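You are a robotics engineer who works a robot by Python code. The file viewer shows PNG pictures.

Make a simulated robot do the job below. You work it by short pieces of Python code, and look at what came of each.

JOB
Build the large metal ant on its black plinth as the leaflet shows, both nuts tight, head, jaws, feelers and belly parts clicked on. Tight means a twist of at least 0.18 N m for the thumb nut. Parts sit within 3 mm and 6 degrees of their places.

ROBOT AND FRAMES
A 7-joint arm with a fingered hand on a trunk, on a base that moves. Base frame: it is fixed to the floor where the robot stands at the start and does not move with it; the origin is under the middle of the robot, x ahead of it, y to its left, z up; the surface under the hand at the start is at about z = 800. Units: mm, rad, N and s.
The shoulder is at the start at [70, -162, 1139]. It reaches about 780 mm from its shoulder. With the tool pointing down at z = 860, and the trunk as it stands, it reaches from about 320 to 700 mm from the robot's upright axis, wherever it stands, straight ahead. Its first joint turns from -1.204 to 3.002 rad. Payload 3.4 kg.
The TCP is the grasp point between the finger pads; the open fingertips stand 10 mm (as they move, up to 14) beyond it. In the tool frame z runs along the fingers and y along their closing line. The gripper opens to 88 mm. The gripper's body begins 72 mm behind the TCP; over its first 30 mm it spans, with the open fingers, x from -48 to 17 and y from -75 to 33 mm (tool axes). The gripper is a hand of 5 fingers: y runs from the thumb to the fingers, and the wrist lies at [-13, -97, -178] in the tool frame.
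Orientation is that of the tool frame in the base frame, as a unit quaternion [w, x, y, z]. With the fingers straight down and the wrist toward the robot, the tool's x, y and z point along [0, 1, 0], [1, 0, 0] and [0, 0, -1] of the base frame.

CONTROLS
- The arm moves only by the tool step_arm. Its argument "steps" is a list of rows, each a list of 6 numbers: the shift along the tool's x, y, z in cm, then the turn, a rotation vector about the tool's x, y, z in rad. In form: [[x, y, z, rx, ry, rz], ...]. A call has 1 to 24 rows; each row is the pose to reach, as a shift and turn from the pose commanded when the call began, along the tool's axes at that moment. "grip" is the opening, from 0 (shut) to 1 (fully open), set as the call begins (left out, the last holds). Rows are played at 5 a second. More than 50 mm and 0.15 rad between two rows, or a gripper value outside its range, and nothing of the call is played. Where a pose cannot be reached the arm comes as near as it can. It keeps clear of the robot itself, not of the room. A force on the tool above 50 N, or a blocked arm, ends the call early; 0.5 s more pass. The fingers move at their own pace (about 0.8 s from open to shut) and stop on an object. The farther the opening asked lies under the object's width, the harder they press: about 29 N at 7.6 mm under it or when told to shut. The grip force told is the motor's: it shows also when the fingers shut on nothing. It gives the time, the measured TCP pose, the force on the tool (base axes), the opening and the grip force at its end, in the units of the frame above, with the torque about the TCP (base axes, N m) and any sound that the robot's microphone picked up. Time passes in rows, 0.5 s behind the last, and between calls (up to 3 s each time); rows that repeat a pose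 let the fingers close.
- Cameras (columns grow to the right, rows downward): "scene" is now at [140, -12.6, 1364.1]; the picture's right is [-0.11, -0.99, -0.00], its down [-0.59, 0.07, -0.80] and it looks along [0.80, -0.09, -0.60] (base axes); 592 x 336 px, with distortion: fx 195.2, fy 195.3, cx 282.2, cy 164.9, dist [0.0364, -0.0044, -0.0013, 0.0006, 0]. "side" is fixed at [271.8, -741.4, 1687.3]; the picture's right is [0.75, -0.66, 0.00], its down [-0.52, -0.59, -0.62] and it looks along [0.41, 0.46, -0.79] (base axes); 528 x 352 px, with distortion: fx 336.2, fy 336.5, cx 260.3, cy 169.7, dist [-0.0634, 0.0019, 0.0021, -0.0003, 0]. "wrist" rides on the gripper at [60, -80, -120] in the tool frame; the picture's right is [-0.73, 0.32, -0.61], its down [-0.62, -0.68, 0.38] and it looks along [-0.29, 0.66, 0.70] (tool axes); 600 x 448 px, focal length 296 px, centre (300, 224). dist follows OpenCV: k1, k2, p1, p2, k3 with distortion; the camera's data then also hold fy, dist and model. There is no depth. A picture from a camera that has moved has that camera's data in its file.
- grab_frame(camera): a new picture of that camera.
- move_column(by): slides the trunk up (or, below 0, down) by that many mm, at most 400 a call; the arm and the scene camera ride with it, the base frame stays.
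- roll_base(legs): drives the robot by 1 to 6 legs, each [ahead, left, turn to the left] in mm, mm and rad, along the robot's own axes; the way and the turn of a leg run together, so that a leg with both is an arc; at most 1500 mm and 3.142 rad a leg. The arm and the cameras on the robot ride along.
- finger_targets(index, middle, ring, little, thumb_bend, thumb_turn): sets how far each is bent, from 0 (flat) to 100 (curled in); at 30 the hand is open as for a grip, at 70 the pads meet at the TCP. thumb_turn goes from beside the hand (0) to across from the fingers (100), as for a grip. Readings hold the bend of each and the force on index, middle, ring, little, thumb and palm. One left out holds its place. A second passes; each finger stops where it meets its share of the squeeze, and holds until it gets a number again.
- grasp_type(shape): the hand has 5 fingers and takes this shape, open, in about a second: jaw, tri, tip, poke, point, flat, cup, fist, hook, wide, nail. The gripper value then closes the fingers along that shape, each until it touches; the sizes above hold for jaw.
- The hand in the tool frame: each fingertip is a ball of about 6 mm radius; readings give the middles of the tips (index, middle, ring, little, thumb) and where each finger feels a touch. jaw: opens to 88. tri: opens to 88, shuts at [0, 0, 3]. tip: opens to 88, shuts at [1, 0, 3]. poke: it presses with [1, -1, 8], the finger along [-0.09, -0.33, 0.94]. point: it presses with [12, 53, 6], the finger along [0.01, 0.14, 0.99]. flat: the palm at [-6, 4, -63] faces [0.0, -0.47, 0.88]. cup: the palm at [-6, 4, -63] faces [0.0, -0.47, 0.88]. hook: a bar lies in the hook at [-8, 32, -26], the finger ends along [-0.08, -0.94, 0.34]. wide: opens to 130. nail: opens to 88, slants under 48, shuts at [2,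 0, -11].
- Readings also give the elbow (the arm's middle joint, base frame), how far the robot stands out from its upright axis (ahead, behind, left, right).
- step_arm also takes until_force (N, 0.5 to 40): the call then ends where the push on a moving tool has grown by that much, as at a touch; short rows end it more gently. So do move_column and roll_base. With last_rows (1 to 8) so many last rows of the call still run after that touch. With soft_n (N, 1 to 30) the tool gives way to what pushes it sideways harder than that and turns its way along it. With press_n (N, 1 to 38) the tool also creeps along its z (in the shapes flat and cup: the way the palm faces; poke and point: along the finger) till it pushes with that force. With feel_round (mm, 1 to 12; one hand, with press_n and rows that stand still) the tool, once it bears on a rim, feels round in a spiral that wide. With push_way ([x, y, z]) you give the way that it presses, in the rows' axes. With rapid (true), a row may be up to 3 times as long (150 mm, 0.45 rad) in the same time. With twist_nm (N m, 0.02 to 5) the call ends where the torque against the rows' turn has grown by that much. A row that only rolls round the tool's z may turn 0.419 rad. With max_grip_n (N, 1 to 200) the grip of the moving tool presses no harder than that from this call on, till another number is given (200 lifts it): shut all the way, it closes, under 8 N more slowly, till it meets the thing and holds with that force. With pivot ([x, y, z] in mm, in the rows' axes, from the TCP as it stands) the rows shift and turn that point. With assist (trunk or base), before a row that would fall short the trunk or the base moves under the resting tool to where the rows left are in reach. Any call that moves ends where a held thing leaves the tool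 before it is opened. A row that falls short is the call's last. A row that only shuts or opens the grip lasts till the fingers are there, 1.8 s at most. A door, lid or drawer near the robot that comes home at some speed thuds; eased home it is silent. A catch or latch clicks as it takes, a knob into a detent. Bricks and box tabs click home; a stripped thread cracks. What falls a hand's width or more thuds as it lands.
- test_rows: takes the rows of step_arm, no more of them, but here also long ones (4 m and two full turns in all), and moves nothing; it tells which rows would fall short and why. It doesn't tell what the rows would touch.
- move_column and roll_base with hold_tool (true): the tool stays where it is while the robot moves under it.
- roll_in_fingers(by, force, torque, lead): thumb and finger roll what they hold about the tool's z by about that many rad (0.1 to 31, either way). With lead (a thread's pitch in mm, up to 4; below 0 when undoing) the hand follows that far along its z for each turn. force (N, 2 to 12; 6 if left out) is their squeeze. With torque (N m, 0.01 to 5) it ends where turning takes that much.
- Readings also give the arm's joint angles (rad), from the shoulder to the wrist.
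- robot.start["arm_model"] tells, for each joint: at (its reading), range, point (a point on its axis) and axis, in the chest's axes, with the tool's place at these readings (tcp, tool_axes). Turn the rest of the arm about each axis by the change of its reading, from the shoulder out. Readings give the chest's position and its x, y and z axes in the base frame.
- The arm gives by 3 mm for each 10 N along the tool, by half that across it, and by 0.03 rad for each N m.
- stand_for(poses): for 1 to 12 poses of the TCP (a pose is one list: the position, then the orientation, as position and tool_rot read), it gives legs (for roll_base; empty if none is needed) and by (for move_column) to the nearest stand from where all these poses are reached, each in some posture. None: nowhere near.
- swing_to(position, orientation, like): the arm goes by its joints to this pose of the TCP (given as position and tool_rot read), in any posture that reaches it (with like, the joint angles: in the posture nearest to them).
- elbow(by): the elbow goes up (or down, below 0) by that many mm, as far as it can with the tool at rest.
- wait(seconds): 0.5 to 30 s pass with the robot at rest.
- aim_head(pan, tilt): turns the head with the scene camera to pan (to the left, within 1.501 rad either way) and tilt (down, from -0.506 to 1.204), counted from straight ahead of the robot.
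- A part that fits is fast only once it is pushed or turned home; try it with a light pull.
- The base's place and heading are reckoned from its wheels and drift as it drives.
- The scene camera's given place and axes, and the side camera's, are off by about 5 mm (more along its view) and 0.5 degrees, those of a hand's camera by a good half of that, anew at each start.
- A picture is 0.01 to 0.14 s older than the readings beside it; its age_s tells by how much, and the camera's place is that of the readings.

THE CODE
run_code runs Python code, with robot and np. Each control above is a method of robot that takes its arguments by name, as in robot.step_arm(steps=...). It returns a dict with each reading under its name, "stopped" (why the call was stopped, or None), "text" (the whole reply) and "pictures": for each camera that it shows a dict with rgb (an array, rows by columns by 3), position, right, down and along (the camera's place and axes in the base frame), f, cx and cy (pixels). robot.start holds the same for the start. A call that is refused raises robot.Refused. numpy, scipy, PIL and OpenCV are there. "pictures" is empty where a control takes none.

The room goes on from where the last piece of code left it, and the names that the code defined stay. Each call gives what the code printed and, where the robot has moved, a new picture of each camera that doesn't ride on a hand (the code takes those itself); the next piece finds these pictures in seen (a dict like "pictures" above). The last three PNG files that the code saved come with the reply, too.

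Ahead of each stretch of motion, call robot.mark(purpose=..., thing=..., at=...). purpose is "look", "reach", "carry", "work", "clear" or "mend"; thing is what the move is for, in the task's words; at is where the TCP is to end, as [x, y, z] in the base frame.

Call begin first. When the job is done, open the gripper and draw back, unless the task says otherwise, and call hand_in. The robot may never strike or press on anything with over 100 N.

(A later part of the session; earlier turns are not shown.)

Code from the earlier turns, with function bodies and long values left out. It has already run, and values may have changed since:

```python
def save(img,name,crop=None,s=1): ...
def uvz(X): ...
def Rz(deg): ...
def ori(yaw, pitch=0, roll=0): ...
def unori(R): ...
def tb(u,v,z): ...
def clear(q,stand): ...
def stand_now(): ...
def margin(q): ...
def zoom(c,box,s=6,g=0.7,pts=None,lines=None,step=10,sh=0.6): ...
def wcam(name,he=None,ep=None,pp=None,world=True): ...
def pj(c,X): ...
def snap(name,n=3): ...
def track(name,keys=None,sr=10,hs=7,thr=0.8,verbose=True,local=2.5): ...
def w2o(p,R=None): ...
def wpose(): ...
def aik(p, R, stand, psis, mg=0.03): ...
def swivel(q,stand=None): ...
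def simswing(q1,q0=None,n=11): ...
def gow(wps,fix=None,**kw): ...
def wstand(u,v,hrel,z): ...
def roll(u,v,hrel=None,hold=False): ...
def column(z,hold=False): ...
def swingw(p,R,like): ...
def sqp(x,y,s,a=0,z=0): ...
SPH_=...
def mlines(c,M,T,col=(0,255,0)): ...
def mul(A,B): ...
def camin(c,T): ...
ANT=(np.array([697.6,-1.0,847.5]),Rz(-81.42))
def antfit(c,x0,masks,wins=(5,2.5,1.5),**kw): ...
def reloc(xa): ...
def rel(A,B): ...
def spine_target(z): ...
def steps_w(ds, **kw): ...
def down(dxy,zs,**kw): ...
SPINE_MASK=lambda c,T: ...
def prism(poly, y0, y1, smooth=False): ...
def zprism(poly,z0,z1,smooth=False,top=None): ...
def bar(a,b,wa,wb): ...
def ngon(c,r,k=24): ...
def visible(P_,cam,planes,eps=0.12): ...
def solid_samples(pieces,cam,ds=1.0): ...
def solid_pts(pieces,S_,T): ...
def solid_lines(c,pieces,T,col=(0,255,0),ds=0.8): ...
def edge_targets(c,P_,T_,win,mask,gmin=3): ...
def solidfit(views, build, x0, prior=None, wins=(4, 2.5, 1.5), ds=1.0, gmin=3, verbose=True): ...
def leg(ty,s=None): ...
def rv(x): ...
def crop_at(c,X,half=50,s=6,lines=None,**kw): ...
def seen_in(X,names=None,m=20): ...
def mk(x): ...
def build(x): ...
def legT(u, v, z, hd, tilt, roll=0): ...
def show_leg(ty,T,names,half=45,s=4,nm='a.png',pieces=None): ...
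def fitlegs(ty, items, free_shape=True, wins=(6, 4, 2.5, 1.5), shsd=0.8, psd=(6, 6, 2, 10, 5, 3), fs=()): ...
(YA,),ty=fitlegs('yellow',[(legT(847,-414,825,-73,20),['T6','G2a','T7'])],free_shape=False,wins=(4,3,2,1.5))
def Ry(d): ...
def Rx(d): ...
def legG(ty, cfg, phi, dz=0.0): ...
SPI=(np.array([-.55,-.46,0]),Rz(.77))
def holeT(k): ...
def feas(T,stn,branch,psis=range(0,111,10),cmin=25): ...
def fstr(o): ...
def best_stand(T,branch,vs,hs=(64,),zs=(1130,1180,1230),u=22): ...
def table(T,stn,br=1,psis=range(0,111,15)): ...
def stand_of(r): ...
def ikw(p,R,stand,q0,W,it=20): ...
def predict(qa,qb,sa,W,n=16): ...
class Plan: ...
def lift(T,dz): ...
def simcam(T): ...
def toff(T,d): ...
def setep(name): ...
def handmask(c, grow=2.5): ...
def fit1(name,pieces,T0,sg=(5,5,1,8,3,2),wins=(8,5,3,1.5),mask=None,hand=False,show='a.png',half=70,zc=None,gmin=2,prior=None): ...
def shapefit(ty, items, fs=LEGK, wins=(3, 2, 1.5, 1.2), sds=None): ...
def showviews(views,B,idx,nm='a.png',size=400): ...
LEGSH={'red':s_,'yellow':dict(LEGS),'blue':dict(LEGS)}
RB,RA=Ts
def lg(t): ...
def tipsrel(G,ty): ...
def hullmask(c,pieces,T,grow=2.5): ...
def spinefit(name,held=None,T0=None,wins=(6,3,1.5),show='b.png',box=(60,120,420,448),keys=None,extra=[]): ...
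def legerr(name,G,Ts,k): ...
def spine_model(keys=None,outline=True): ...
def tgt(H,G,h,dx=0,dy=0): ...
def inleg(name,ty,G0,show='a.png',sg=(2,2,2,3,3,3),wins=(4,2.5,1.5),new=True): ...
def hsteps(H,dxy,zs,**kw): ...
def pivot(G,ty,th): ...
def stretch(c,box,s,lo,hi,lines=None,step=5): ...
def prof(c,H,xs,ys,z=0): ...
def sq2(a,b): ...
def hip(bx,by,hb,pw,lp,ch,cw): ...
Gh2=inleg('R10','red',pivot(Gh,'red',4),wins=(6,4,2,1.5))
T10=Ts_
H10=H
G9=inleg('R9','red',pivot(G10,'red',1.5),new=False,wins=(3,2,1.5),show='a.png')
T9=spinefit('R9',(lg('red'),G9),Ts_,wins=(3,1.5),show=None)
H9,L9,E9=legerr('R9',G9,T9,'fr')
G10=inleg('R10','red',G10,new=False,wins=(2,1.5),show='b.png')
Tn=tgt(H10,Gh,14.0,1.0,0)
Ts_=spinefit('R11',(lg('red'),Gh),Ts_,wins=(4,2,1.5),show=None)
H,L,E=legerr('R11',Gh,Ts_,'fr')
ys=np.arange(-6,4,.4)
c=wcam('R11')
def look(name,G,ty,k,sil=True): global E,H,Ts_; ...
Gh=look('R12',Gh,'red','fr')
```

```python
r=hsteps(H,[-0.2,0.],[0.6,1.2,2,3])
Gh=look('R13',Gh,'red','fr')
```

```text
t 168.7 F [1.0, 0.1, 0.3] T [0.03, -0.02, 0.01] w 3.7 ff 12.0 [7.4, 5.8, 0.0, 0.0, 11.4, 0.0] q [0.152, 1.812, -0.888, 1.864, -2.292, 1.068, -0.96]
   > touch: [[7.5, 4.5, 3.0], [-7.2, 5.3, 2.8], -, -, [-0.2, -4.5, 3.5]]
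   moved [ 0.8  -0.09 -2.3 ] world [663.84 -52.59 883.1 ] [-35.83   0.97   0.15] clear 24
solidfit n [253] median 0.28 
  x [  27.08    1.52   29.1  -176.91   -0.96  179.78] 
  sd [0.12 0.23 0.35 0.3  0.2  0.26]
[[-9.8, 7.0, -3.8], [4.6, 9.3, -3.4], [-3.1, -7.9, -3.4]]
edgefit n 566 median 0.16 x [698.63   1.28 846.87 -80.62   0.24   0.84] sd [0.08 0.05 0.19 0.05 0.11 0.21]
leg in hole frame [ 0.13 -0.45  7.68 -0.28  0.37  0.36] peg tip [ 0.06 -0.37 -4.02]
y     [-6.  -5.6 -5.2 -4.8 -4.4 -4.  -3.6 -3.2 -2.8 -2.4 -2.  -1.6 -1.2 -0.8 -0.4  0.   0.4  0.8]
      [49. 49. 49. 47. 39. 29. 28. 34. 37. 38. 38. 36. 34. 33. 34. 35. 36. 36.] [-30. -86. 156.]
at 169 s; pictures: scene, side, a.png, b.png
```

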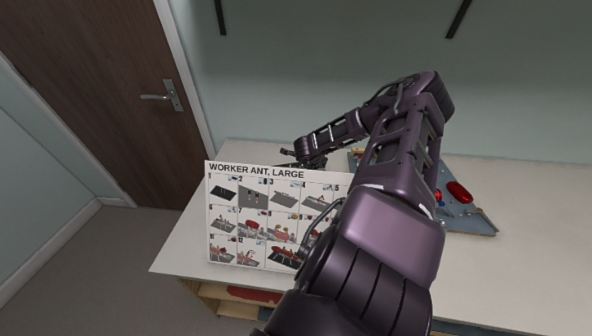

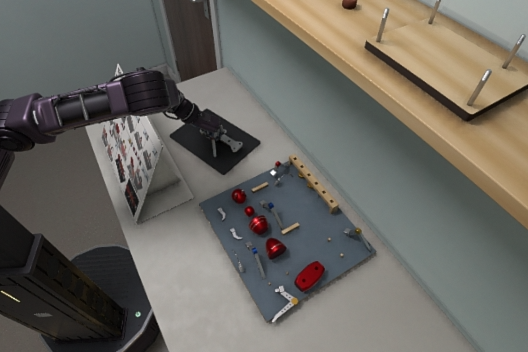

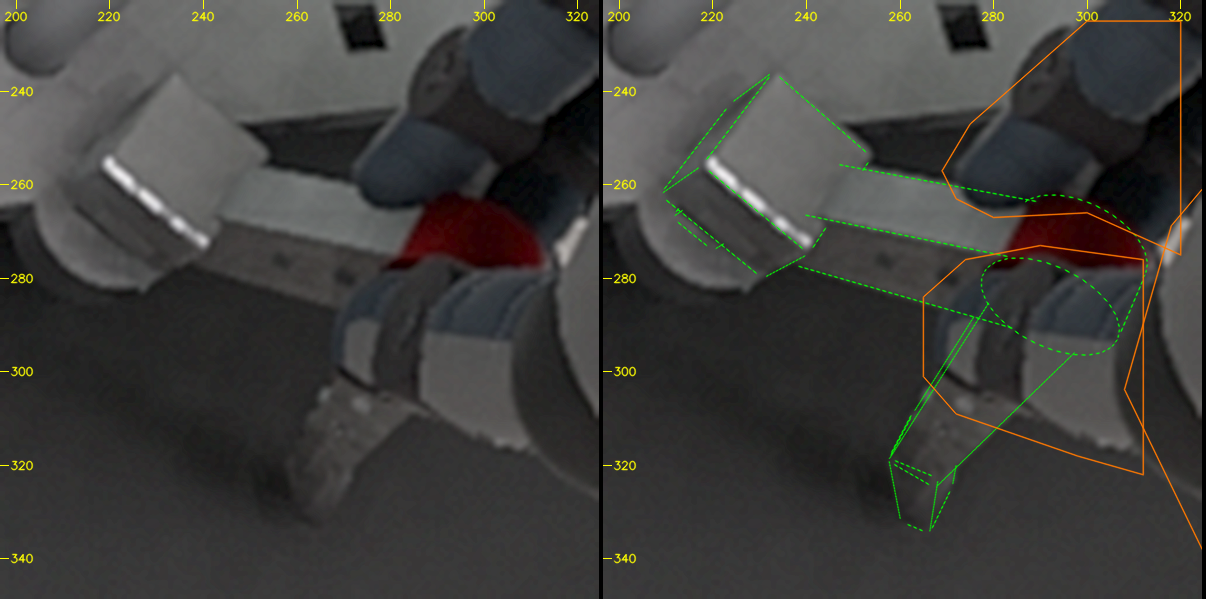

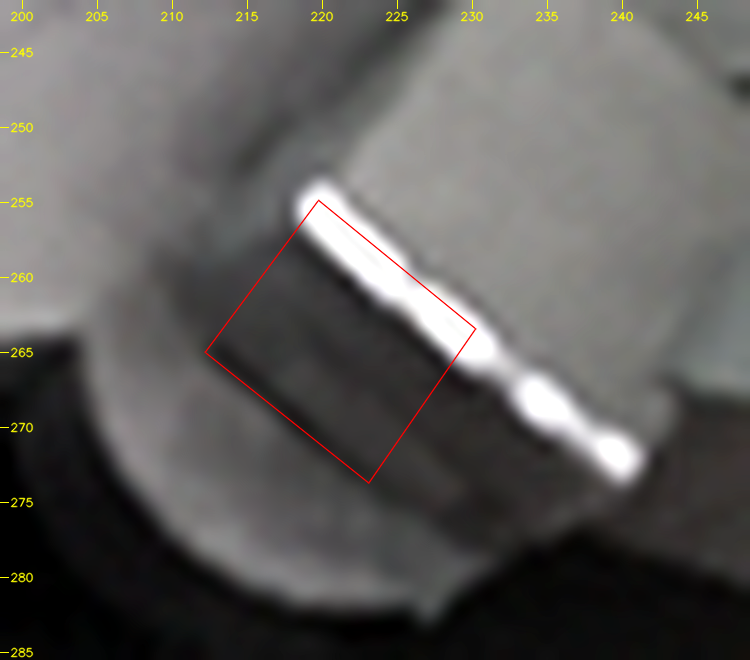

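```python
robot.mark(purpose='carry',thing='red-knee leg',at=[float(a) for a in w2o(wpose()[0]-[0,0,8])])
r=hsteps(H,[0,0.],[2,4,6,7.3,8.2],until_force=5)
Gh=look('R14',Gh,'red','fr')
```

```text
t 170.1 F [-0.2, 0.1, 0.1] T [0.02, 0.02, 0.0] w 3.7 ff 12.0 [6.7, 5.7, 0.1, 0.0, 11.6, 0.1] q [0.147, 1.791, -0.888, 1.852, -2.309, 1.07, -0.953]
   > touch: [[6.8, 4.5, 2.4], [-7.1, 5.2, 3.0], -, -, [0.2, -3.8, 3.0]]
   moved [-0.49 -1.21 -8.2 ] world [663.36 -53.8  874.9 ] [-35.83   0.97   0.15] clear 21
solidfit n [274] median 0.27 
  x [  26.85    1.81   29.23 -176.52   -0.63  180.22] 
  sd [0.11 0.22 0.34 0.3  0.18 0.25]
[[-9.9, 7.1, -3.8], [4.4, 9.5, -3.6], [-3.1, -7.8, -3.4]]
edgefit n 549 median 0.16 x [697.97  -0.32 845.87 -80.54   0.29   0.91] sd [0.08 0.05 0.19 0.05 0.11 0.21]
leg in hole frame [ 0.04 -0.36  0.41 -0.76 -0.03  0.79] peg tip [  0.04  -0.2  -11.29]
y     [-6.  -5.6 -5.2 -4.8 -4.4 -4.  -3.6 -3.2 -2.8 -2.4 -2.  -1.6 -1.2 -0.8 -0.4  0.   0.4  0.8]
      [ 43.  44.  43.  43.  43.  43.  43.  42.  39.  44.  78. 135. 178. 177. 141. 101.  84.  84.] [-30. -86. 149.]
at 170 s; pictures: scene, side, a.png, b.png
```

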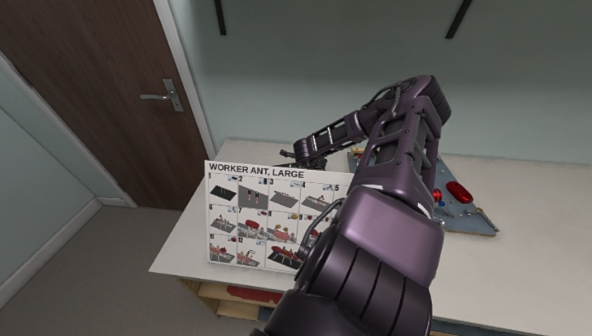

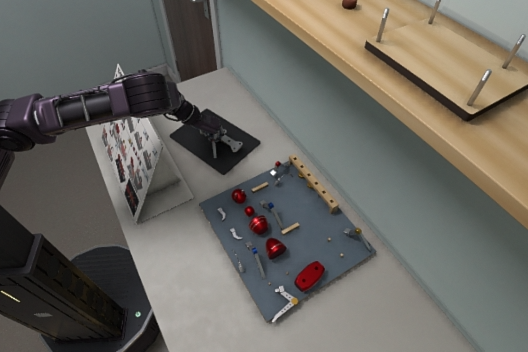

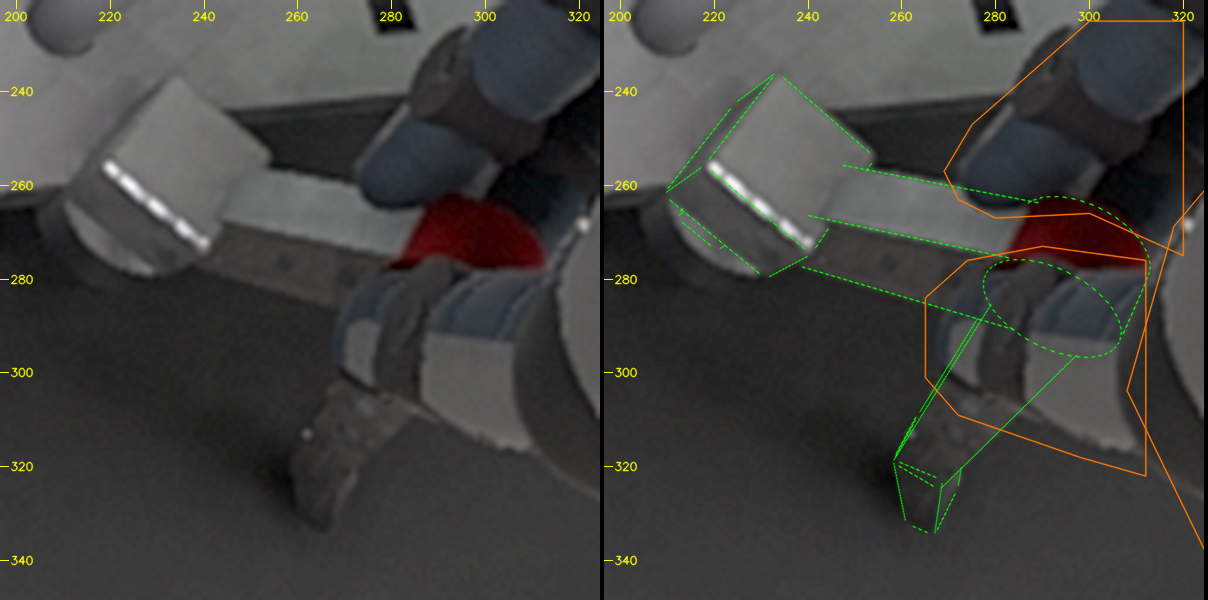

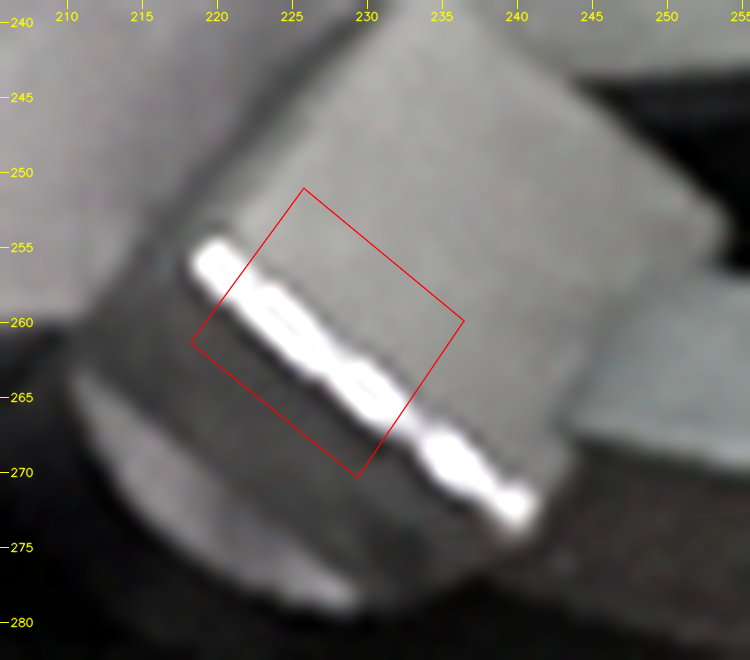

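```python
print(rel(ANT,Ts_))
src=r'''
def options(T,stn,wps,psis=range(0,101,20),stn2=None,pre=None):
    for ps,q in aik(*w2o(*T),stn,psis,mg=.08):
        P=Plan(q,stn)
        if pre is not None: P.go(pre,quiet=True);o0=P.o
        if stn2 is not None: P.stn=np.array(stn2)
        P.go(wps,quiet=True);o=P.o if pre is None else np.r_[o0,P.o]
        print('psi',ps,q,'mg %.2f'%margin(q),'->','ok ' if o[:,0].all() else 'FAIL','clr %3.0f mg %.2f |q6| %.2f'%(o[:,1].min(),o[:,2].min(),o[:,3].min()),P.q,'psi',round(swivel(P.q)))
'''
open('lib32.py','w').write(src);exec(src)
for ph in (12,20):
  Tp=mul(RA,legG('red','R',ph,2.5));Tq=mul(holeT('fl'),legG('red','R',ph,2.5));print(ph,uvz(Tp[0]),unori(Tp[1]),uvz(Tq[0]),unori(Tq[1]))
  for v in (-60,-110):
    print(' v',v);options(Tp,wstand(24,v,64.5,1170),[lift(Tp,60),(lift(Tq,60)[0]+tb(15,-40,0),Tq[1]),lift(Tq,30),Tq])
```

```text
[-0.61  0.47 -1.63  0.88  0.29  0.91]
12 [ 792.64 -125.23  865.24] [ 87.97   0.08 -36.26] [742.63  97.46 878.02] [ 57.35  -0.   -12.  ]
 v -60
psi 20 [ 0.97  1.52 -2.21  0.58 -2.49 -0.98 -2.74] mg 0.26 -> ok  clr  78 mg 0.10 |q6| 0.28 [-0.98  2.06 -0.13  1.18 -2.64 -0.28 -1.72] psi 23
psi 20 [ 0.97  1.52 -2.21  0.58  0.66  0.98  0.4 ] mg 0.28 -> ok  clr  42 mg 0.29 |q6| 0.56 [ 0.74  1.43 -1.03  1.18 -1.47  0.6   2.67] psi 79
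psi 40 [-0.44  1.49 -0.46  0.58  0.26  0.94  0.51] mg 0.28 -> ok  clr  84 mg 0.10 |q6| 0.42 [-1.05  2.21 -0.34  1.18  1.12  0.42  1.04] psi 5
psi 60 [-0.6   1.4   0.03  0.58 -0.16  0.93  0.65] mg 0.28 -> ok  clr  65 mg 0.10 |q6| 0.32 [-1.05  1.82  0.34  1.18 -0.8   0.32  2.38] psi 50
psi 80 [-0.53  1.31  0.3   0.58  2.58 -0.97 -2.37] mg 0.28 -> ok  clr  65 mg 0.10 |q6| 0.32 [-1.05  1.82  0.34  1.18  2.34 -0.32 -0.76] psi 50
psi 80 [-0.53  1.31  0.3   0.58 -0.56  0.97  0.77] mg 0.28 -> ok  clr  65 mg 0.10 |q6| 0.32 [-1.05  1.82  0.34  1.18 -0.8   0.32  2.38] psi 50
psi 100 [-0.4   1.23  0.52  0.58  2.2  -1.04 -2.28] mg 0.28 -> ok  clr  65 mg 0.10 |q6| 0.32 [-1.05  1.82  0.34  1.18  2.34 -0.32 -0.76] psi 50
psi 100 [-0.4   1.23  0.52  0.58 -0.94  1.04  0.86] mg 0.28 -> ok  clr  65 mg 0.10 |q6| 0.32 [-1.05  1.82  0.34  1.18 -0.8   0.32  2.38] psi 50
 v -110
psi 40 [ 0.11  1.56 -1.02  0.77  0.3   0.76  0.52] mg 0.47 -> ok  clr  77 mg 0.02 |q6| 0.26 [-1.13  2.13  0.04  1.09  0.3   0.26  1.69] psi 24
psi 60 [-0.67  1.44  0.09  0.77 -0.17  0.75  0.72] mg 0.47 -> ok  clr  76 mg 0.02 |q6| 0.26 [-1.13  2.12  0.06  1.09  0.25  0.26  1.73] psi 25
psi 80 [-0.54  1.33  0.3   0.77  2.52 -0.81 -2.24] mg 0.34 -> FAIL clr  74 mg 0.02 |q6| 0.25 [-1.13  2.04  0.22  1.12  2.84 -0.25 -1.01] psi 35
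psi 80 [-0.54  1.33  0.3   0.77 -0.62  0.81  0.91] mg 0.47 -> ok  clr  76 mg 0.02 |q6| 0.26 [-1.13  2.12  0.06  1.09  0.25  0.26  1.73] psi 25
psi 100 [-0.39  1.21  0.48  0.77  2.12 -0.91 -2.11] mg 0.47 -> FAIL clr  74 mg 0.02 |q6| 0.25 [-1.13  2.04  0.22  1.12  2.84 -0.25 -1.01] psi 35
psi 100 [-0.39  1.21  0.48  0.77 -1.02  0.91  1.03] mg 0.47 -> ok  clr  76 mg 0.02 |q6| 0.26 [-1.13  2.12  0.06  1.09  0.25  0.26  1.73] psi 25
20 [ 792.59 -125.24  865.19] [ 87.97   0.08 -44.26] [742.56  97.49 878.01] [ 57.35  -0.   -20.  ]
 v -60
psi 20 [ 0.08  1.59 -1.32  0.77  0.86  0.87  0.1 ] mg 0.47 -> ok  clr  75 mg 0.24 |q6| 0.06 [-0.91  2.04 -0.13  1.31  0.84  0.06  0.96] psi 27
psi 60 [-0.98  1.34  0.4   0.77 -0.02  0.76  0.45] mg 0.18 -> ok  clr  59 mg 0.04 |q6| 0.11 [-0.9   1.92  0.04  1.31 -1.26  0.11  2.9 ] psi 40
psi 80 [-0.78  1.24  0.54  0.77  2.66 -0.8  -2.5 ] mg 0.20 -> ok  clr  57 mg 0.10 |q6| 0.31 [-1.05  1.75  0.44  1.31  1.53 -0.31 -0.12] psi 57
psi 80 [-0.78  1.24  0.54  0.77 -0.48  0.8   0.64] mg 0.37 -> ok  clr  59 mg 0.04 |q6| 0.11 [-0.9   1.92  0.04  1.31 -1.26  0.11  2.9 ] psi 40
psi 100 [-0.6   1.14  0.69  0.77  2.24 -0.89 -2.35] mg 0.47 -> ok  clr  57 mg 0.10 |q6| 0.31 [-1.05  1.75  0.44  1.31  1.53 -0.31 -0.12] psi 57
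psi 100 [-0.6   1.14  0.69  0.77 -0.9   0.89  0.79] mg 0.47 -> ok  clr  59 mg 0.04 |q6| 0.11 [-0.9   1.92  0.04  1.31 -1.26  0.11  2.9 ] psi 40
psi 100 [ 2.54  2.   -2.45  0.77  2.24 -0.89 -2.35] mg 0.12 -> ok  clr  48 mg 0.13 |q6| 0.43 [ 1.59  1.47 -2.05  1.31  1.42 -0.43 -0.15] psi 67
psi 100 [ 2.54  2.   -2.45  0.77 -0.9   0.89  0.79] mg 0.12 -> ok  clr  33 mg 0.06 |q6| 0.50 [ 0.3   1.4  -0.51  1.31 -1.88  0.62  2.9 ] psi 85
 v -110
psi 20 [-0.76  1.67 -0.48  0.92  0.97  0.76  0.02] mg 0.39 -> ok  clr  74 mg 0.06 |q6| 0.16 [-1.09  2.25 -0.15  1.22  1.37  0.16  0.7 ] psi 13
psi 40 [ 1.45  1.63 -2.37  0.92  0.52  0.64  0.21] mg 0.20 -> ok  clr  33 mg 0.10 |q6| 0.31 [ 0.54  1.24 -0.58  1.22 -2.03  0.76  2.9 ] psi 98
psi 60 [-1.    1.39  0.41  0.92 -0.01  0.6   0.48] mg 0.15 -> ok  clr  70 mg 0.06 |q6| 0.09 [-1.09  2.06  0.16  1.22 -1.12  0.09  2.9 ] psi 34
psi 80 [-0.75  1.26  0.48  0.92  2.6  -0.65 -2.38] mg 0.26 -> ok  clr  68 mg 0.05 |q6| 0.13 [-1.1   2.03  0.23  1.22  1.84 -0.13 -0.11] psi 38
psi 80 [-0.75  1.26  0.48  0.92 -0.54  0.65  0.76] mg 0.40 -> ok  clr  70 mg 0.06 |q6| 0.09 [-1.09  2.06  0.16  1.22 -1.12  0.09  2.9 ] psi 34
psi 100 [-0.54  1.14  0.61  0.92  2.15 -0.76 -2.2 ] mg 0.61 -> ok  clr  68 mg 0.05 |q6| 0.13 [-1.1   2.03  0.23  1.22  1.84 -0.13 -0.11] psi 38
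psi 100 [-0.54  1.14  0.61  0.92 -0.99  0.76  0.94] mg 0.61 -> ok  clr  70 mg 0.06 |q6| 0.09 [-1.09  2.06  0.16  1.22 -1.12  0.09  2.9 ] psi 34
at 170 s; pictures: none, as the robot has not moved
```

```python
def chain(Tp,stp,Tq,stq,psis=range(10,91,20),mid=None,minmg=.09):
    for ps,q in aik(*w2o(*Tp),stp,psis,mg=.1):
        P=Plan(q,stp);P.go([lift(Tp,70)]+([] if mid is None else [mid]),quiet=True);o0=P.o;P.stn=np.array(stq);c0=clear(P.q,P.stn)
        P.go([lift(Tq,65),lift(Tq,30),Tq],quiet=True);o=np.r_[o0,P.o]
        if o[:,0].all() and o[:,2].min()>minmg and o[:,1].min()>20: print('  psi',ps,q,'mg %.2f'%margin(q),'-> clr %3.0f mg %.2f |q6| %.2f'%(o[:,1].min(),o[:,2].min(),o[:,3].min()),P.q,'psi',round(swivel(P.q)),'mg %.2f'%margin(P.q))
for ph,vp,vq,z in ((6,-160,-30,1150),(10,-110,0,1170),(10,-110,-110,1170),(12,-70,-70,1160),(14,-30,-30,1140)):
  Tp=mul(RA,legG('red','R',ph,2.5));Tq=mul(holeT('fl'),legG('red','R',ph,2.5));print('RA',ph,vp,vq,z)
  chain(Tp,wstand(24,vp,64.5,z),Tq,wstand(24,vq,64.5,z))
for ph,vp,vq,z in ((25,-400,0,1170),(25,-400,100,1170),(35,-400,-60,1170),(35,-400,60,1170)):
  Tp=mul(YA,legG('yellow','R',ph,2.5));Tq=mul(holeT('ml'),legG('yellow','R',ph,2.5));print('YA',ph,vp,vq,z)
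  chain(Tp,wstand(24,vp,64.5,z),Tq,wstand(24,vq,64.5,z),mid=(tb(790,-350,960),ori(50,0,-ph)))
for ph,vp,vq,z in ((10,-400,160,1170),(10,-400,240,1170)):
  Tp=mul(YA,legG('yellow','R',ph,2.5));Tq=mul(holeT('mr'),legG('yellow','R',ph,2.5));print('YA mr',ph,vp,vq,z)
  chain(Tp,wstand(24,vp,64.5,z),Tq,wstand(24,vq,64.5,z),mid=(tb(720,-480,980),ori(-50,0,-ph)))
```

```text
RA 6 -160 -30 1150
  psi 50 [ 1.6   1.51 -2.33  0.78 -0.05  0.76  0.87] mg 0.24 -> clr  40 mg 0.24 |q6| 0.62 [ 1.64  1.5  -2.04  1.12 -1.03  0.62  2.4 ] psi 70 mg 0.53
  psi 70 [-0.07  1.47 -0.33  0.78 -0.5   0.8   1.07] mg 0.48 -> clr  75 mg 0.32 |q6| 0.45 [-0.83  1.97 -0.2   1.12  0.22  0.45  1.66] psi 28 mg 0.32
  psi 90 [-0.16  1.35  0.09  0.78  2.22 -0.89 -1.93] mg 0.48 -> clr  46 mg 0.11 |q6| 0.57 [-1.04  1.68  0.55  1.12  2.26 -0.57 -0.81] psi 63 mg 0.11
  psi 90 [-0.16  1.35  0.09  0.78 -0.92  0.89  1.21] mg 0.48 -> clr  46 mg 0.11 |q6| 0.57 [-1.04  1.68  0.55  1.12 -0.88  0.57  2.34] psi 63 mg 0.11
RA 10 -110 0 1170
  psi 50 [-0.34  1.51 -0.4   0.72  0.03  0.8   0.68] mg 0.42 -> clr  87 mg 0.26 |q6| 0.46 [-0.89  2.06 -0.42  1.19  0.89  0.46  1.09] psi 11 mg 0.26
  psi 70 [-0.49  1.4   0.08  0.72  2.73 -0.82 -2.29] mg 0.14 -> clr  44 mg 0.10 |q6| 0.52 [-1.05  1.57  0.59  1.19  2.08 -0.52 -0.77] psi 67 mg 0.10
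  psi 70 [-0.49  1.4   0.08  0.72 -0.42  0.82  0.85] mg 0.42 -> clr  44 mg 0.10 |q6| 0.52 [-1.05  1.57  0.59  1.19 -1.06  0.52  2.37] psi 67 mg 0.10
  psi 90 [-0.39  1.29  0.32  0.72  2.31 -0.9  -2.15] mg 0.42 -> clr  44 mg 0.10 |q6| 0.52 [-1.05  1.57  0.59  1.19  2.08 -0.52 -0.77] psi 67 mg 0.10
  psi 90 [-0.39  1.29  0.32  0.72 -0.83  0.9   0.99] mg 0.42 -> clr  44 mg 0.10 |q6| 0.52 [-1.05  1.57  0.59  1.19 -1.06  0.52  2.37] psi 67 mg 0.10
RA 10 -110 -110 1170
RA 12 -70 -70 1160
  psi 30 [-0.05  1.57 -1.02  0.67 -2.67 -0.91 -2.69] mg 0.19 -> clr  81 mg 0.16 |q6| 0.33 [-0.99  2.15 -0.23  1.18 -2.37 -0.33 -1.87] psi 15 mg 0.16
  psi 30 [-0.05  1.57 -1.02  0.67  0.47  0.91  0.45] mg 0.37 -> clr  81 mg 0.16 |q6| 0.33 [-0.99  2.15 -0.23  1.18  0.78  0.33  1.27] psi 15 mg 0.16
  psi 50 [-0.93  1.47  0.19  0.67  0.05  0.87  0.6 ] mg 0.22 -> clr  63 mg 0.10 |q6| 0.36 [-1.05  1.82  0.39  1.18 -0.91  0.36  2.48] psi 52 mg 0.10
  psi 70 [-0.74  1.37  0.35  0.67 -0.38  0.89  0.76] mg 0.37 -> clr  63 mg 0.10 |q6| 0.36 [-1.05  1.82  0.39  1.18 -0.91  0.36  2.48] psi 52 mg 0.10
  psi 90 [-0.57  1.27  0.51  0.67  2.36 -0.96 -2.25] mg 0.37 -> clr  63 mg 0.10 |q6| 0.36 [-1.05  1.82  0.39  1.18  2.23 -0.36 -0.66] psi 52 mg 0.10
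  psi 90 [-0.57  1.27  0.51  0.67 -0.78  0.96  0.89] mg 0.37 -> clr  63 mg 0.10 |q6| 0.36 [-1.05  1.82  0.39  1.18 -0.91  0.36  2.48] psi 52 mg 0.10
RA 14 -30 -30 1140
  psi 10 [ 2.51  1.52  2.37  0.6  -2.29 -1.07 -2.82] mg 0.18 -> clr  52 mg 0.10 |q6| 0.61 [ 2.13  0.77  2.47  1.29 -1.64 -0.63 -2.3 ] psi -14 mg 0.10
  psi 10 [2.51 1.52 2.37 0.6  0.85 1.07 0.32] mg 0.20 -> clr  52 mg 0.10 |q6| 0.61 [2.13 0.77 2.47 1.29 1.5  0.63 0.84] psi -14 mg 0.10
  psi 10 [-0.63  1.62 -0.77  0.6  -2.29 -1.07 -2.82] mg 0.18 -> clr  52 mg 0.12 |q6| 0.60 [-1.    2.35 -0.66  1.29 -1.67 -0.6  -2.3 ] psi -12 mg 0.16
  psi 10 [-0.63  1.62 -0.77  0.6   0.85  1.07  0.32] mg 0.30 -> clr  52 mg 0.15 |q6| 0.60 [-0.99  2.35 -0.66  1.29  1.47  0.6   0.84] psi -12 mg 0.16
  psi 70 [-0.95  1.35  0.57  0.6  -0.35  0.99  0.69] mg 0.20 -> clr  37 mg 0.10 |q6| 0.57 [-1.05  1.58  0.71  1.29 -1.41  0.57  2.67] psi 73 mg 0.10
  psi 90 [-0.74  1.27  0.69  0.6   2.41 -1.04 -2.34] mg 0.30 -> clr  37 mg 0.10 |q6| 0.57 [-1.05  1.58  0.71  1.29  1.73 -0.57 -0.47] psi 73 mg 0.10
  psi 90 [-0.74  1.27  0.69  0.6  -0.74  1.04  0.8 ] mg 0.30 -> clr  37 mg 0.10 |q6| 0.57 [-1.05  1.58  0.71  1.29 -1.41  0.57  2.67] psi 73 mg 0.10
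  psi 90 [ 2.41  1.87 -2.45  0.6   2.41 -1.04 -2.34] mg 0.12 -> clr  37 mg 0.14 |q6| 0.57 [ 1.49  1.56 -1.82  1.29  1.72 -0.57 -0.47] psi 74 mg 0.75
  psi 90 [ 2.41  1.87 -2.45  0.6  -0.74  1.04  0.8 ] mg 0.12 -> clr  37 mg 0.14 |q6| 0.57 [ 1.49  1.56 -1.82  1.29 -1.43  0.57  2.67] psi 74 mg 0.33
YA 25 -400 0 1170
  psi 50 [ 1.24  1.26 -2.    0.68  0.93 -0.67  0.63] mg 0.38 -> clr  27 mg 0.11 |q6| 0.65 [ 1.44  1.41 -2.    0.96  2.75 -0.73 -2.02] psi 61 mg 0.11
YA 25 -400 100 1170
YA 35 -400 -60 1170
  psi 50 [ 1.16  1.21 -1.94  0.66  0.73 -0.78  0.71] mg 0.36 -> clr  38 mg 0.24 |q6| 0.47 [ 1.26  1.37 -1.75  1.09  2.62 -0.47 -1.99] psi 67 mg 0.24
  psi 70 [ 0.86  1.21 -1.33  0.66  0.5  -0.85  0.57] mg 0.36 -> clr  30 mg 0.38 |q6| 0.43 [ 0.85  1.37 -1.19  1.09  2.33 -0.53 -1.83] psi 77 mg 0.53
YA 35 -400 60 1170
  psi 50 [ 1.16  1.21 -1.94  0.66 -2.41  0.78 -2.44] mg 0.36 -> clr  63 mg 0.10 |q6| 0.01 [-0.7   1.82 -0.39  1.15 -2.45 -0.66 -2.9 ] psi 27 mg 0.10
  psi 70 [ 0.86  1.21 -1.33  0.66 -2.65  0.85 -2.57] mg 0.22 -> clr  63 mg 0.10 |q6| 0.01 [-0.7   1.82 -0.39  1.15 -2.45 -0.66 -2.9 ] psi 27 mg 0.10
YA mr 10 -400 160 1170
  psi 50 [ 1.27  1.31 -2.02  0.6   1.42 -0.53  0.29] mg 0.30 -> clr  55 mg 0.10 |q6| 0.54 [-0.33  1.87 -0.5   1.62  1.51 -1.31  2.38] psi 41 mg 0.10
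  psi 50 [ 1.27  1.31 -2.02  0.6  -1.72  0.53 -2.85] mg 0.15 -> clr  55 mg 0.10 |q6| 0.54 [-0.33  1.87 -0.5   1.62 -1.63  1.31 -0.76] psi 41 mg 0.10
  psi 70 [ 0.9   1.32 -1.32  0.6   1.14 -0.64  0.23] mg 0.30 -> clr  55 mg 0.10 |q6| 0.64 [-0.33  1.87 -0.5   1.62  1.51 -1.31  2.38] psi 41 mg 0.10
  psi 90 [ 0.61  1.27 -0.7   0.6   0.88 -0.73  0.14] mg 0.30 -> clr  55 mg 0.10 |q6| 0.74 [-0.33  1.87 -0.5   1.62  1.51 -1.31  2.38] psi 41 mg 0.10
YA mr 10 -400 240 1170
  psi 50 [ 1.27  1.31 -2.02  0.6   1.42 -0.53  0.29] mg 0.30 -> clr  49 mg 0.10 |q6| 0.54 [ 0.27  1.88 -1.15  1.64  1.41 -1.24  2.27] psi 40 mg 0.17
  psi 50 [ 1.27  1.31 -2.02  0.6  -1.72  0.53 -2.85] mg 0.15 -> clr  49 mg 0.10 |q6| 0.54 [ 0.27  1.88 -1.15  1.64 -1.73  1.24 -0.87] psi 40 mg 0.17
  psi 70 [ 0.9   1.32 -1.32  0.6   1.14 -0.64  0.23] mg 0.30 -> clr  49 mg 0.10 |q6| 0.64 [ 0.27  1.88 -1.15  1.64  1.41 -1.24  2.27] psi 40 mg 0.17
  psi 90 [ 0.61  1.27 -0.7   0.6   0.88 -0.73  0.14] mg 0.30 -> clr  49 mg 0.10 |q6| 0.74 [ 0.27  1.88 -1.15  1.64  1.41 -1.24  2.27] psi 40 mg 0.17
at 170 s; pictures: none, as the robot has not moved
```

```python
def sheet(T,stn,lo=-7,hi=-3.5,psis=range(-20,91,10)):
    o=[(min(margin(q),abs(q[5])),ps,q) for ps,q in aik(*w2o(*T),stn,psis,mg=.05) if lo<q[4]+q[6]<hi and clear(q,stn)>20 and q[0]<2]
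    if not o: return '--'
    b=max(o,key=lambda a:a[0]);return 'psi%d %.2f (%s) %s'%(b[1],b[0],','.join(str(a) for a in sorted({a[1] for a in o if a[0]>.12})),b[2][4:])
for ph in (8,16,24,32):
  Tp=mul(RA,legG('red','R',ph,2.5));Tq=mul(holeT('fl'),legG('red','R',ph,2.5))
  for v in (57,0,-60,-130):
    for z in (1130,1185):
        stn=wstand(25,v,64.7,z);print(ph,v,z,'pick',sheet(Tp,stn),'| place',sheet(Tq,stn))
```

```text
8 57 1130 pick -- | place psi10 0.50 (-20,-10,0,10,20) [-2.36 -0.61 -1.98]
8 57 1185 pick -- | place psi10 0.32 (-20,0,10,20) [-2.29 -0.58 -2.07]
8 0 1130 pick -- | place psi10 0.41 (-20,-10,0,10,20) [-2.34 -0.54 -1.91]
8 0 1185 pick -- | place psi20 0.23 (10,20) [-2.54 -0.44 -1.85]
8 -60 1130 pick psi10 0.32 (0,10,20) [-2.38 -1.07 -2.65] | place psi10 0.26 (-10,0,10,20) [-2.36 -0.48 -1.78]
8 -60 1185 pick -- | place --
8 -130 1130 pick psi20 0.37 (-20,0,10,20,30) [-2.49 -0.84 -2.62] | place psi10 0.08 () [-2.49 -0.46 -1.54]
8 -130 1185 pick psi30 0.17 (30) [-2.69 -0.83 -2.58] | place --
16 57 1130 pick -- | place psi10 0.44 (-20,-10,0,10,20) [-2.09 -0.44 -2.32]
16 57 1185 pick -- | place psi10 0.41 (-10,0,10,20,30) [-1.97 -0.43 -2.47]
16 0 1130 pick psi0 0.15 (0) [-2.13 -1.18 -2.86] | place psi10 0.37 (-20,-10,0,10,20) [-2.04 -0.37 -2.28]
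16 0 1185 pick -- | place psi20 0.26 (0,10,20,30) [-2.17 -0.26 -2.3 ]
16 -60 1130 pick psi30 0.20 (30) [-2.59 -0.85 -2.81] | place psi10 0.30 (-10,0,10,20) [-2.07 -0.3  -2.14]
16 -60 1185 pick psi30 0.16 (30) [-2.59 -0.89 -2.84] | place psi20 0.13 (20) [-2.21 -0.2  -2.15]
16 -130 1130 pick psi30 0.16 (30,40) [-2.48 -0.67 -2.85] | place psi10 0.14 (10) [-2.3  -0.26 -1.8 ]
16 -130 1185 pick psi40 0.16 (40) [-2.7  -0.65 -2.8 ] | place --
24 57 1130 pick -- | place psi-20 0.20 (-20,-10,0,10,20) [-1.32 -0.73 -2.8 ]
24 57 1185 pick -- | place psi-20 0.07 () [-1.21 -0.72 -2.9 ]
24 0 1130 pick psi40 0.07 () [-2.71 -0.93 -2.93] | place psi-10 0.18 (-20,-10) [-1.31 -0.53 -2.82]
24 0 1185 pick psi40 0.06 () [-2.73 -1.05 -2.94] | place psi-20 0.08 () [-1.13 -0.65 -2.87]
24 -60 1130 pick -- | place psi0 0.17 (-10,0,40) [-1.32 -0.33 -2.83]
24 -60 1185 pick -- | place psi40 0.13 (40) [-2.3   0.13 -2.4 ]
24 -130 1130 pick psi50 0.09 () [-2.76 -0.49 -2.91] | place psi40 0.17 (40) [-1.73  0.22 -2.83]
24 -130 1185 pick -- | place psi60 0.09 () [-1.98  0.38 -2.91]
32 57 1130 pick -- | place psi50 0.21 (50) [-2.38  0.21 -2.66]
32 57 1185 pick -- | place psi60 0.19 (60) [-2.42  0.27 -2.82]
32 0 1130 pick -- | place psi50 0.30 (50,60) [-2.44  0.3  -2.52]
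32 0 1185 pick -- | place psi60 0.35 (50,60) [-2.51  0.35 -2.64]
32 -60 1130 pick -- | place psi50 0.37 (40,50,60,70) [-2.4   0.37 -2.47]
32 -60 1185 pick -- | place psi70 0.22 (60,70) [-2.43  0.5  -2.78]
32 -130 1130 pick -- | place psi30 0.21 (30,40,50,70) [-2.54  0.26 -1.96]
32 -130 1185 pick -- | place psi60 0.37 (60,70) [-2.42  0.47 -2.56]
at 170 s; pictures: none, as the robot has not moved
```

```python
ph=8;Tp=mul(RA,legG('red','R',ph,2.5));Tq2=mul(holeT('fl'),legG('red','R',ph,2.5));stn=wstand(25,-50,64.7,1130)
print(sheet(Tp,stn),sheet(Tq2,stn))
Tpre=toff(Tp,[-8,0,-45])
for ps,q in aik(*w2o(*Tpre),stn,(5,15,25)):
    if q[4]+q[6]<-3.5 and q[0]<2:
        print(ps,q);P=Plan(q,stn).go([Tp]).go([lift(Tp,65),lift(Tq2,65),lift(Tq2,30),Tq2])
        if ps==15: qpre=q
p,R=wpose();P=Plan().go([(p+[0,0,40],R),(p+tb(25,-25,85),ori(-25,10,0))]);simswing(qpre,P.q)
Plan(qpre).rep('end').__class__
Plan(qpre).stand(-50,u=25).stand(z=1130)
```

```text
psi20 0.26 (10,20) [-2.58 -1.07 -2.59] psi10 0.28 (-10,0,10,20) [-2.36 -0.49 -1.8 ]
5 [-0.25  1.85 -1.22  0.86 -2.27 -1.07 -2.74]
go       ok clr  61 mg 0.20 |q6| 1.06 [-0.34  1.62 -0.81  0.57 -2.66 -1.06 -2.57] psi 24 clr 61 [ 793. -125.  865.] [ 88.   0. -32.]
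go       ok clr  62 mg 0.22 |q6| 0.55 [-0.92  2.24 -0.49  1.18 -2.16 -0.55 -1.9 ] psi 2 clr 79 [743.  97. 878.] [57. -0. -8.]
15 [-0.01  1.83 -1.29  0.86 -2.46 -1.01 -2.68]
go       ok clr  62 mg 0.13 |q6| 1.01 [-0.05  1.61 -1.05  0.56 -2.73 -1.05 -2.55] psi 28 clr 62 [ 793. -125.  865.] [ 88.   0. -32.]
go       ok clr  64 mg 0.15 |q6| 0.46 [-0.84  2.15 -0.38  1.18 -2.47 -0.46 -1.74] psi 14 clr 78 [743.  97. 878.] [57. -0. -8.]
25 [ 0.25  1.81 -1.39  0.86 -2.65 -0.97 -2.6 ]
go       ok clr  64 mg 0.10 |q6| 0.97 [ 0.19  1.6  -1.26  0.57 -2.76 -1.05 -2.54] psi 29 clr 64 [ 793. -125.  865.] [ 88.   0. -32.]
go       ok clr  65 mg 0.10 |q6| 0.43 [-0.81  2.1  -0.33  1.18 -2.63 -0.43 -1.64] psi 19 clr 76 [743.  97. 878.] [57. -0. -8.]
go       ok clr  23 mg 0.34 |q6| 0.89 [ 0.21  2.06 -1.02  1.96 -2.43  0.89 -0.97] psi 40 clr 44 [687.  45. 960.] [-25.  10.  -0.]
  0.0 [687.  35. 960.] [-26.  10.  -0.] clear 44 lowest 978
  0.1 [703.  34. 946.] [-16.   7.  -2.] clear 60 lowest 964
  0.2 [718.  31. 936.] [-6.  5. -4.] clear 72 lowest 954
  0.3 [732.  26. 929.] [ 5.  4. -6.] clear 81 lowest 947
  0.4 [744.  19. 926.] [16.  4. -9.] clear 88 lowest 943
  0.5 [756.  12. 925.] [ 27.   4. -11.] clear 92 lowest 943
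  0.6 [765.   3. 928.] [ 39.   4. -15.] clear 96 lowest 946
  0.7 [772.  -5. 933.] [ 51.   4. -19.] clear 100 lowest 951
  0.8 [777. -14. 940.] [ 63.   3. -23.] clear 102 lowest 957
  0.9 [778. -21. 950.] [ 75.   2. -28.] clear 105 lowest 966
  1.0 [776. -28. 962.] [ 87.   0. -32.] clear 105 lowest 976
end       [-0.01  1.83 -1.29  0.86 -2.46 -1.01 -2.68] psi 15 clr 105 [776. -17. 962.] [ 88.   0. -32.]
stand    ok clr 107 mg 0.32 |q6| 1.01 [-0.01  1.83 -1.29  0.86 -2.46 -1.01 -2.68] psi 15 clr 137 [ 776. -127.  962.] [ 88.   0. -32.]
stand    ok clr  98 mg 0.32 |q6| 1.01 [-0.01  1.83 -1.29  0.86 -2.46 -1.01 -2.68] psi 15 clr 98 [ 776. -127.  907.] [ 88.   0. -32.]
at 170 s; pictures: none, as the robot has not moved
```

```python
PLACED=[(lg('red'),(np.r_[SPH_['fr'],0.],Rz(-48)))]
p,R=wpose();robot.mark(purpose='clear',thing='red-knee leg',at=[float(a) for a in w2o(p+tb(25,-25,85))])
r=gow([(p+[0,0,1.0],R,1),(p+[0,0,40],R,20),(p+tb(25,-25,85),ori(-25,10,0))],grip=0.55,fix=0)
c=snap('R15');Ts_=spinefit('R15',None,None,wins=(6,3,1.5),show=None);print(rel(ANT,Ts_))
save(zoom(c,(0,150,400,448),3,lines=mlines(c,spine_model(),Ts_)+solid_lines(c,PLACED[0][0],mul(Ts_,PLACED[0][1]),(255,255,0)),step=20),'a.png')
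stn=wstand(24,-60,64.7,1125)
qpre=[q for ps,q in aik(*w2o(*Tpre),stn,(10,)) if q[4]+q[6]<-3.5 and q[0]<2][0];print(qpre);simswing(qpre,n=6)
```

```text
t 172.9 F [0.4, 0.5, -0.4] T [-0.01, -0.03, 0.0] w 49.2 ff 0.1 [0.0, 0.1, 0.0, 0.1, 0.0, 0.0] q [0.215, 2.066, -1.012, 1.97, -2.435, 0.897, -0.972]
   world [683.   -82.17 961.2 ] [-24.9   10.09  -0.12] err [-0.28  0.84  1.3 ] psi 40 clear 44
edgefit n 440 median 0.15 x [698.16   1.72 846.26 -80.7    0.22   1.5 ] sd [0.16 0.06 0.48 0.08 0.22 0.37]
[-2.6   0.96 -1.24  0.72  0.22  1.5 ]
[-0.17  1.86 -1.21  0.89 -2.35 -1.02 -2.71]
  0.0 [686.  37. 964.] [-25.  10.  -0.] clear 44 lowest 981
  0.2 [713.  32. 936.] [-6.  5. -5.] clear 72 lowest 954
  0.4 [738.  21. 924.] [16.  2. -9.] clear 88 lowest 942
  0.6 [760.   6. 926.] [ 38.   2. -14.] clear 99 lowest 944
  0.8 [774.  -8. 941.] [ 62.   2. -22.] clear 107 lowest 958
  1.0 [777. -18. 967.] [ 87.   0. -32.] clear 111 lowest 981
at 173 s; pictures: scene, side, a.png
```

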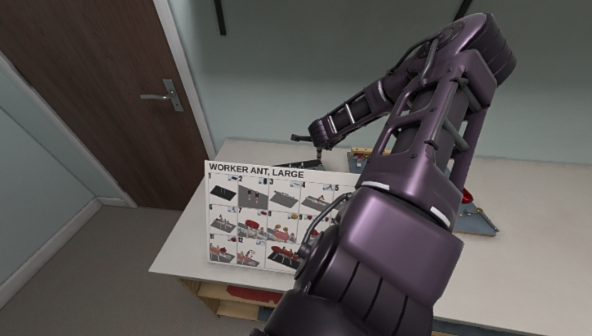

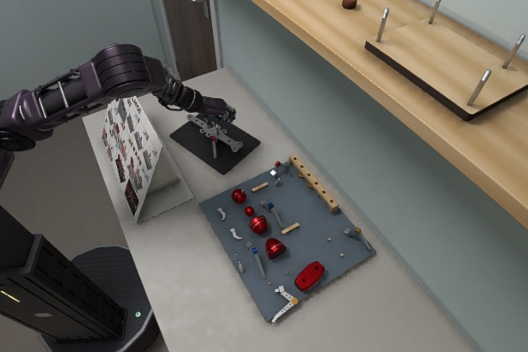

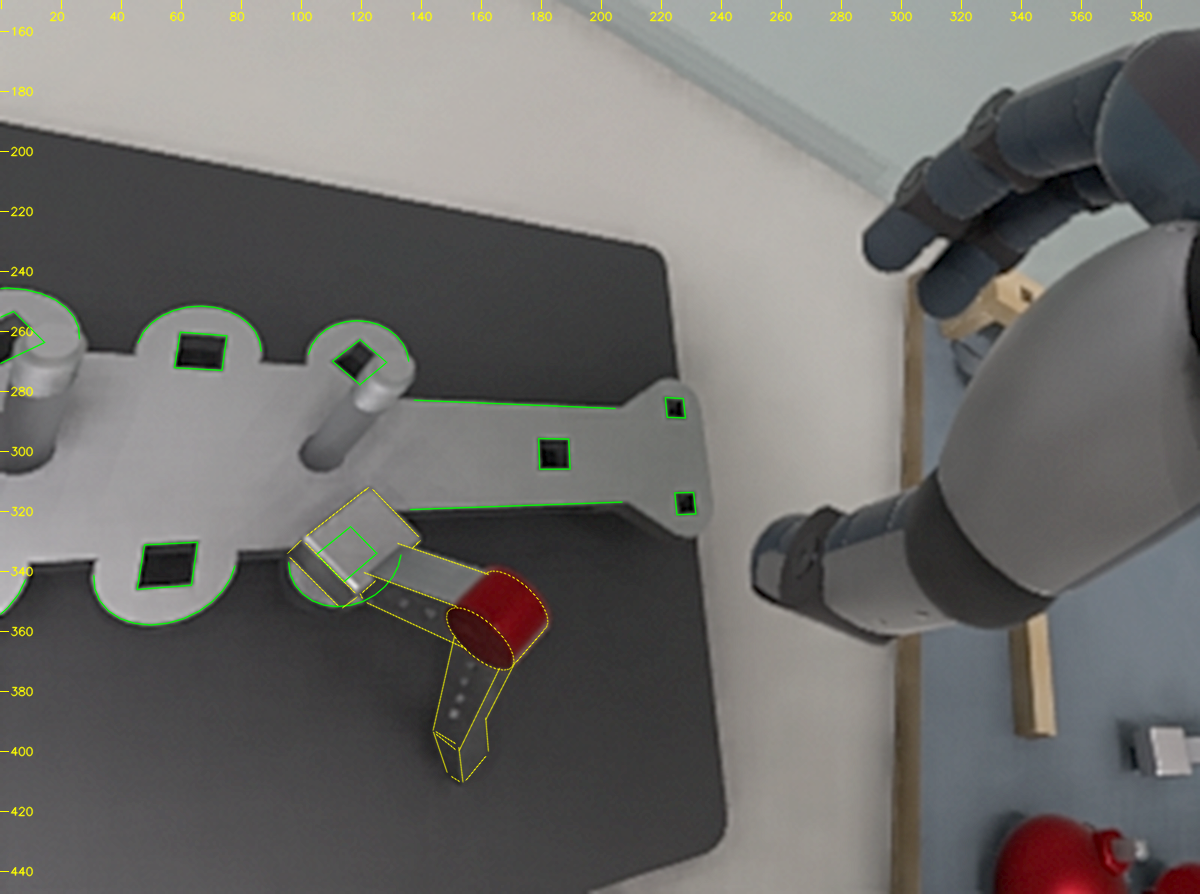

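```python
robot.mark(purpose='reach',thing='second red-knee leg',at=[float(a) for a in w2o(Tp[0])])
T_=Plan(qpre).pose();r=swingw(T_[0],T_[1],qpre)
if not r['stopped']:
    s=stand_now();stn=wstand(24,-60,64.7,s[3]);stn[2]=s[2];r=roll(24,-60)
    if not r['stopped']: column(1128)
c=snap('R16');track('R16',sr=10)
save(zoom(c,(0,0,600,448),2,lines=solid_lines(c,lg('red'),RA)+mlines(c,spine_model(),mul(ANT,SPI)),step=50),'a.png')
```

```text
t 175.4 F [0.4, -0.4, -0.8] T [-0.02, 0.02, 0.03] w 49.3 ff 0.1 [0.1, 0.0, 0.0, 0.0, 0.0, 0.1] q [-0.173, 1.864, -1.201, 0.897, -2.363, -1.019, -2.709]
   world [ 763.12 -150.62  965.9 ] [ 88.32   0.08 -32.05] psi 10
t 177.1 F [0.1, -0.4, -0.6] T [-0.01, 0.0, 0.01] w 49.3 ff 0.1 [0.0, 0.0, 0.1, 0.0, 0.0, 0.0] q [-0.169, 1.866, -1.206, 0.901, -2.361, -1.018, -2.707]
stand uv [  18.96  -59.92 1186.2 ] hrel 64.04237072667965 elbow [433.4, -269.0, 1247.7]
   world [ 737.6  -267.53  965.2 ] [ 774.45 -125.93  965.2 ] [ 88.27   0.33 -32.04] stand [  20.04  -57.65   64.72 1186.2 ]
t 178.4 F [-0.1, 0.4, 0.2] T [0.02, 0.0, 0.02] w 49.3 ff 0.0 [0.1, 0.1, 0.0, 0.1, 0.1, 0.0] q [-0.164, 1.864, -1.206, 0.902, -2.367, -1.014, -2.707]
   world [ 738.28 -266.13  909.  ] [ 88.24   0.22 -32.04] chest 1129.5
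track R16 9 of 11 ep [2.24 8.37] 0.37 rms 1.52 ['rack_h2', 'st1a', 'st1b', 'st1c', 'trayFL', 'nut1', 'rA1', 'rA2', 'rA4']
at 178 s; pictures: scene, side, a.png
```

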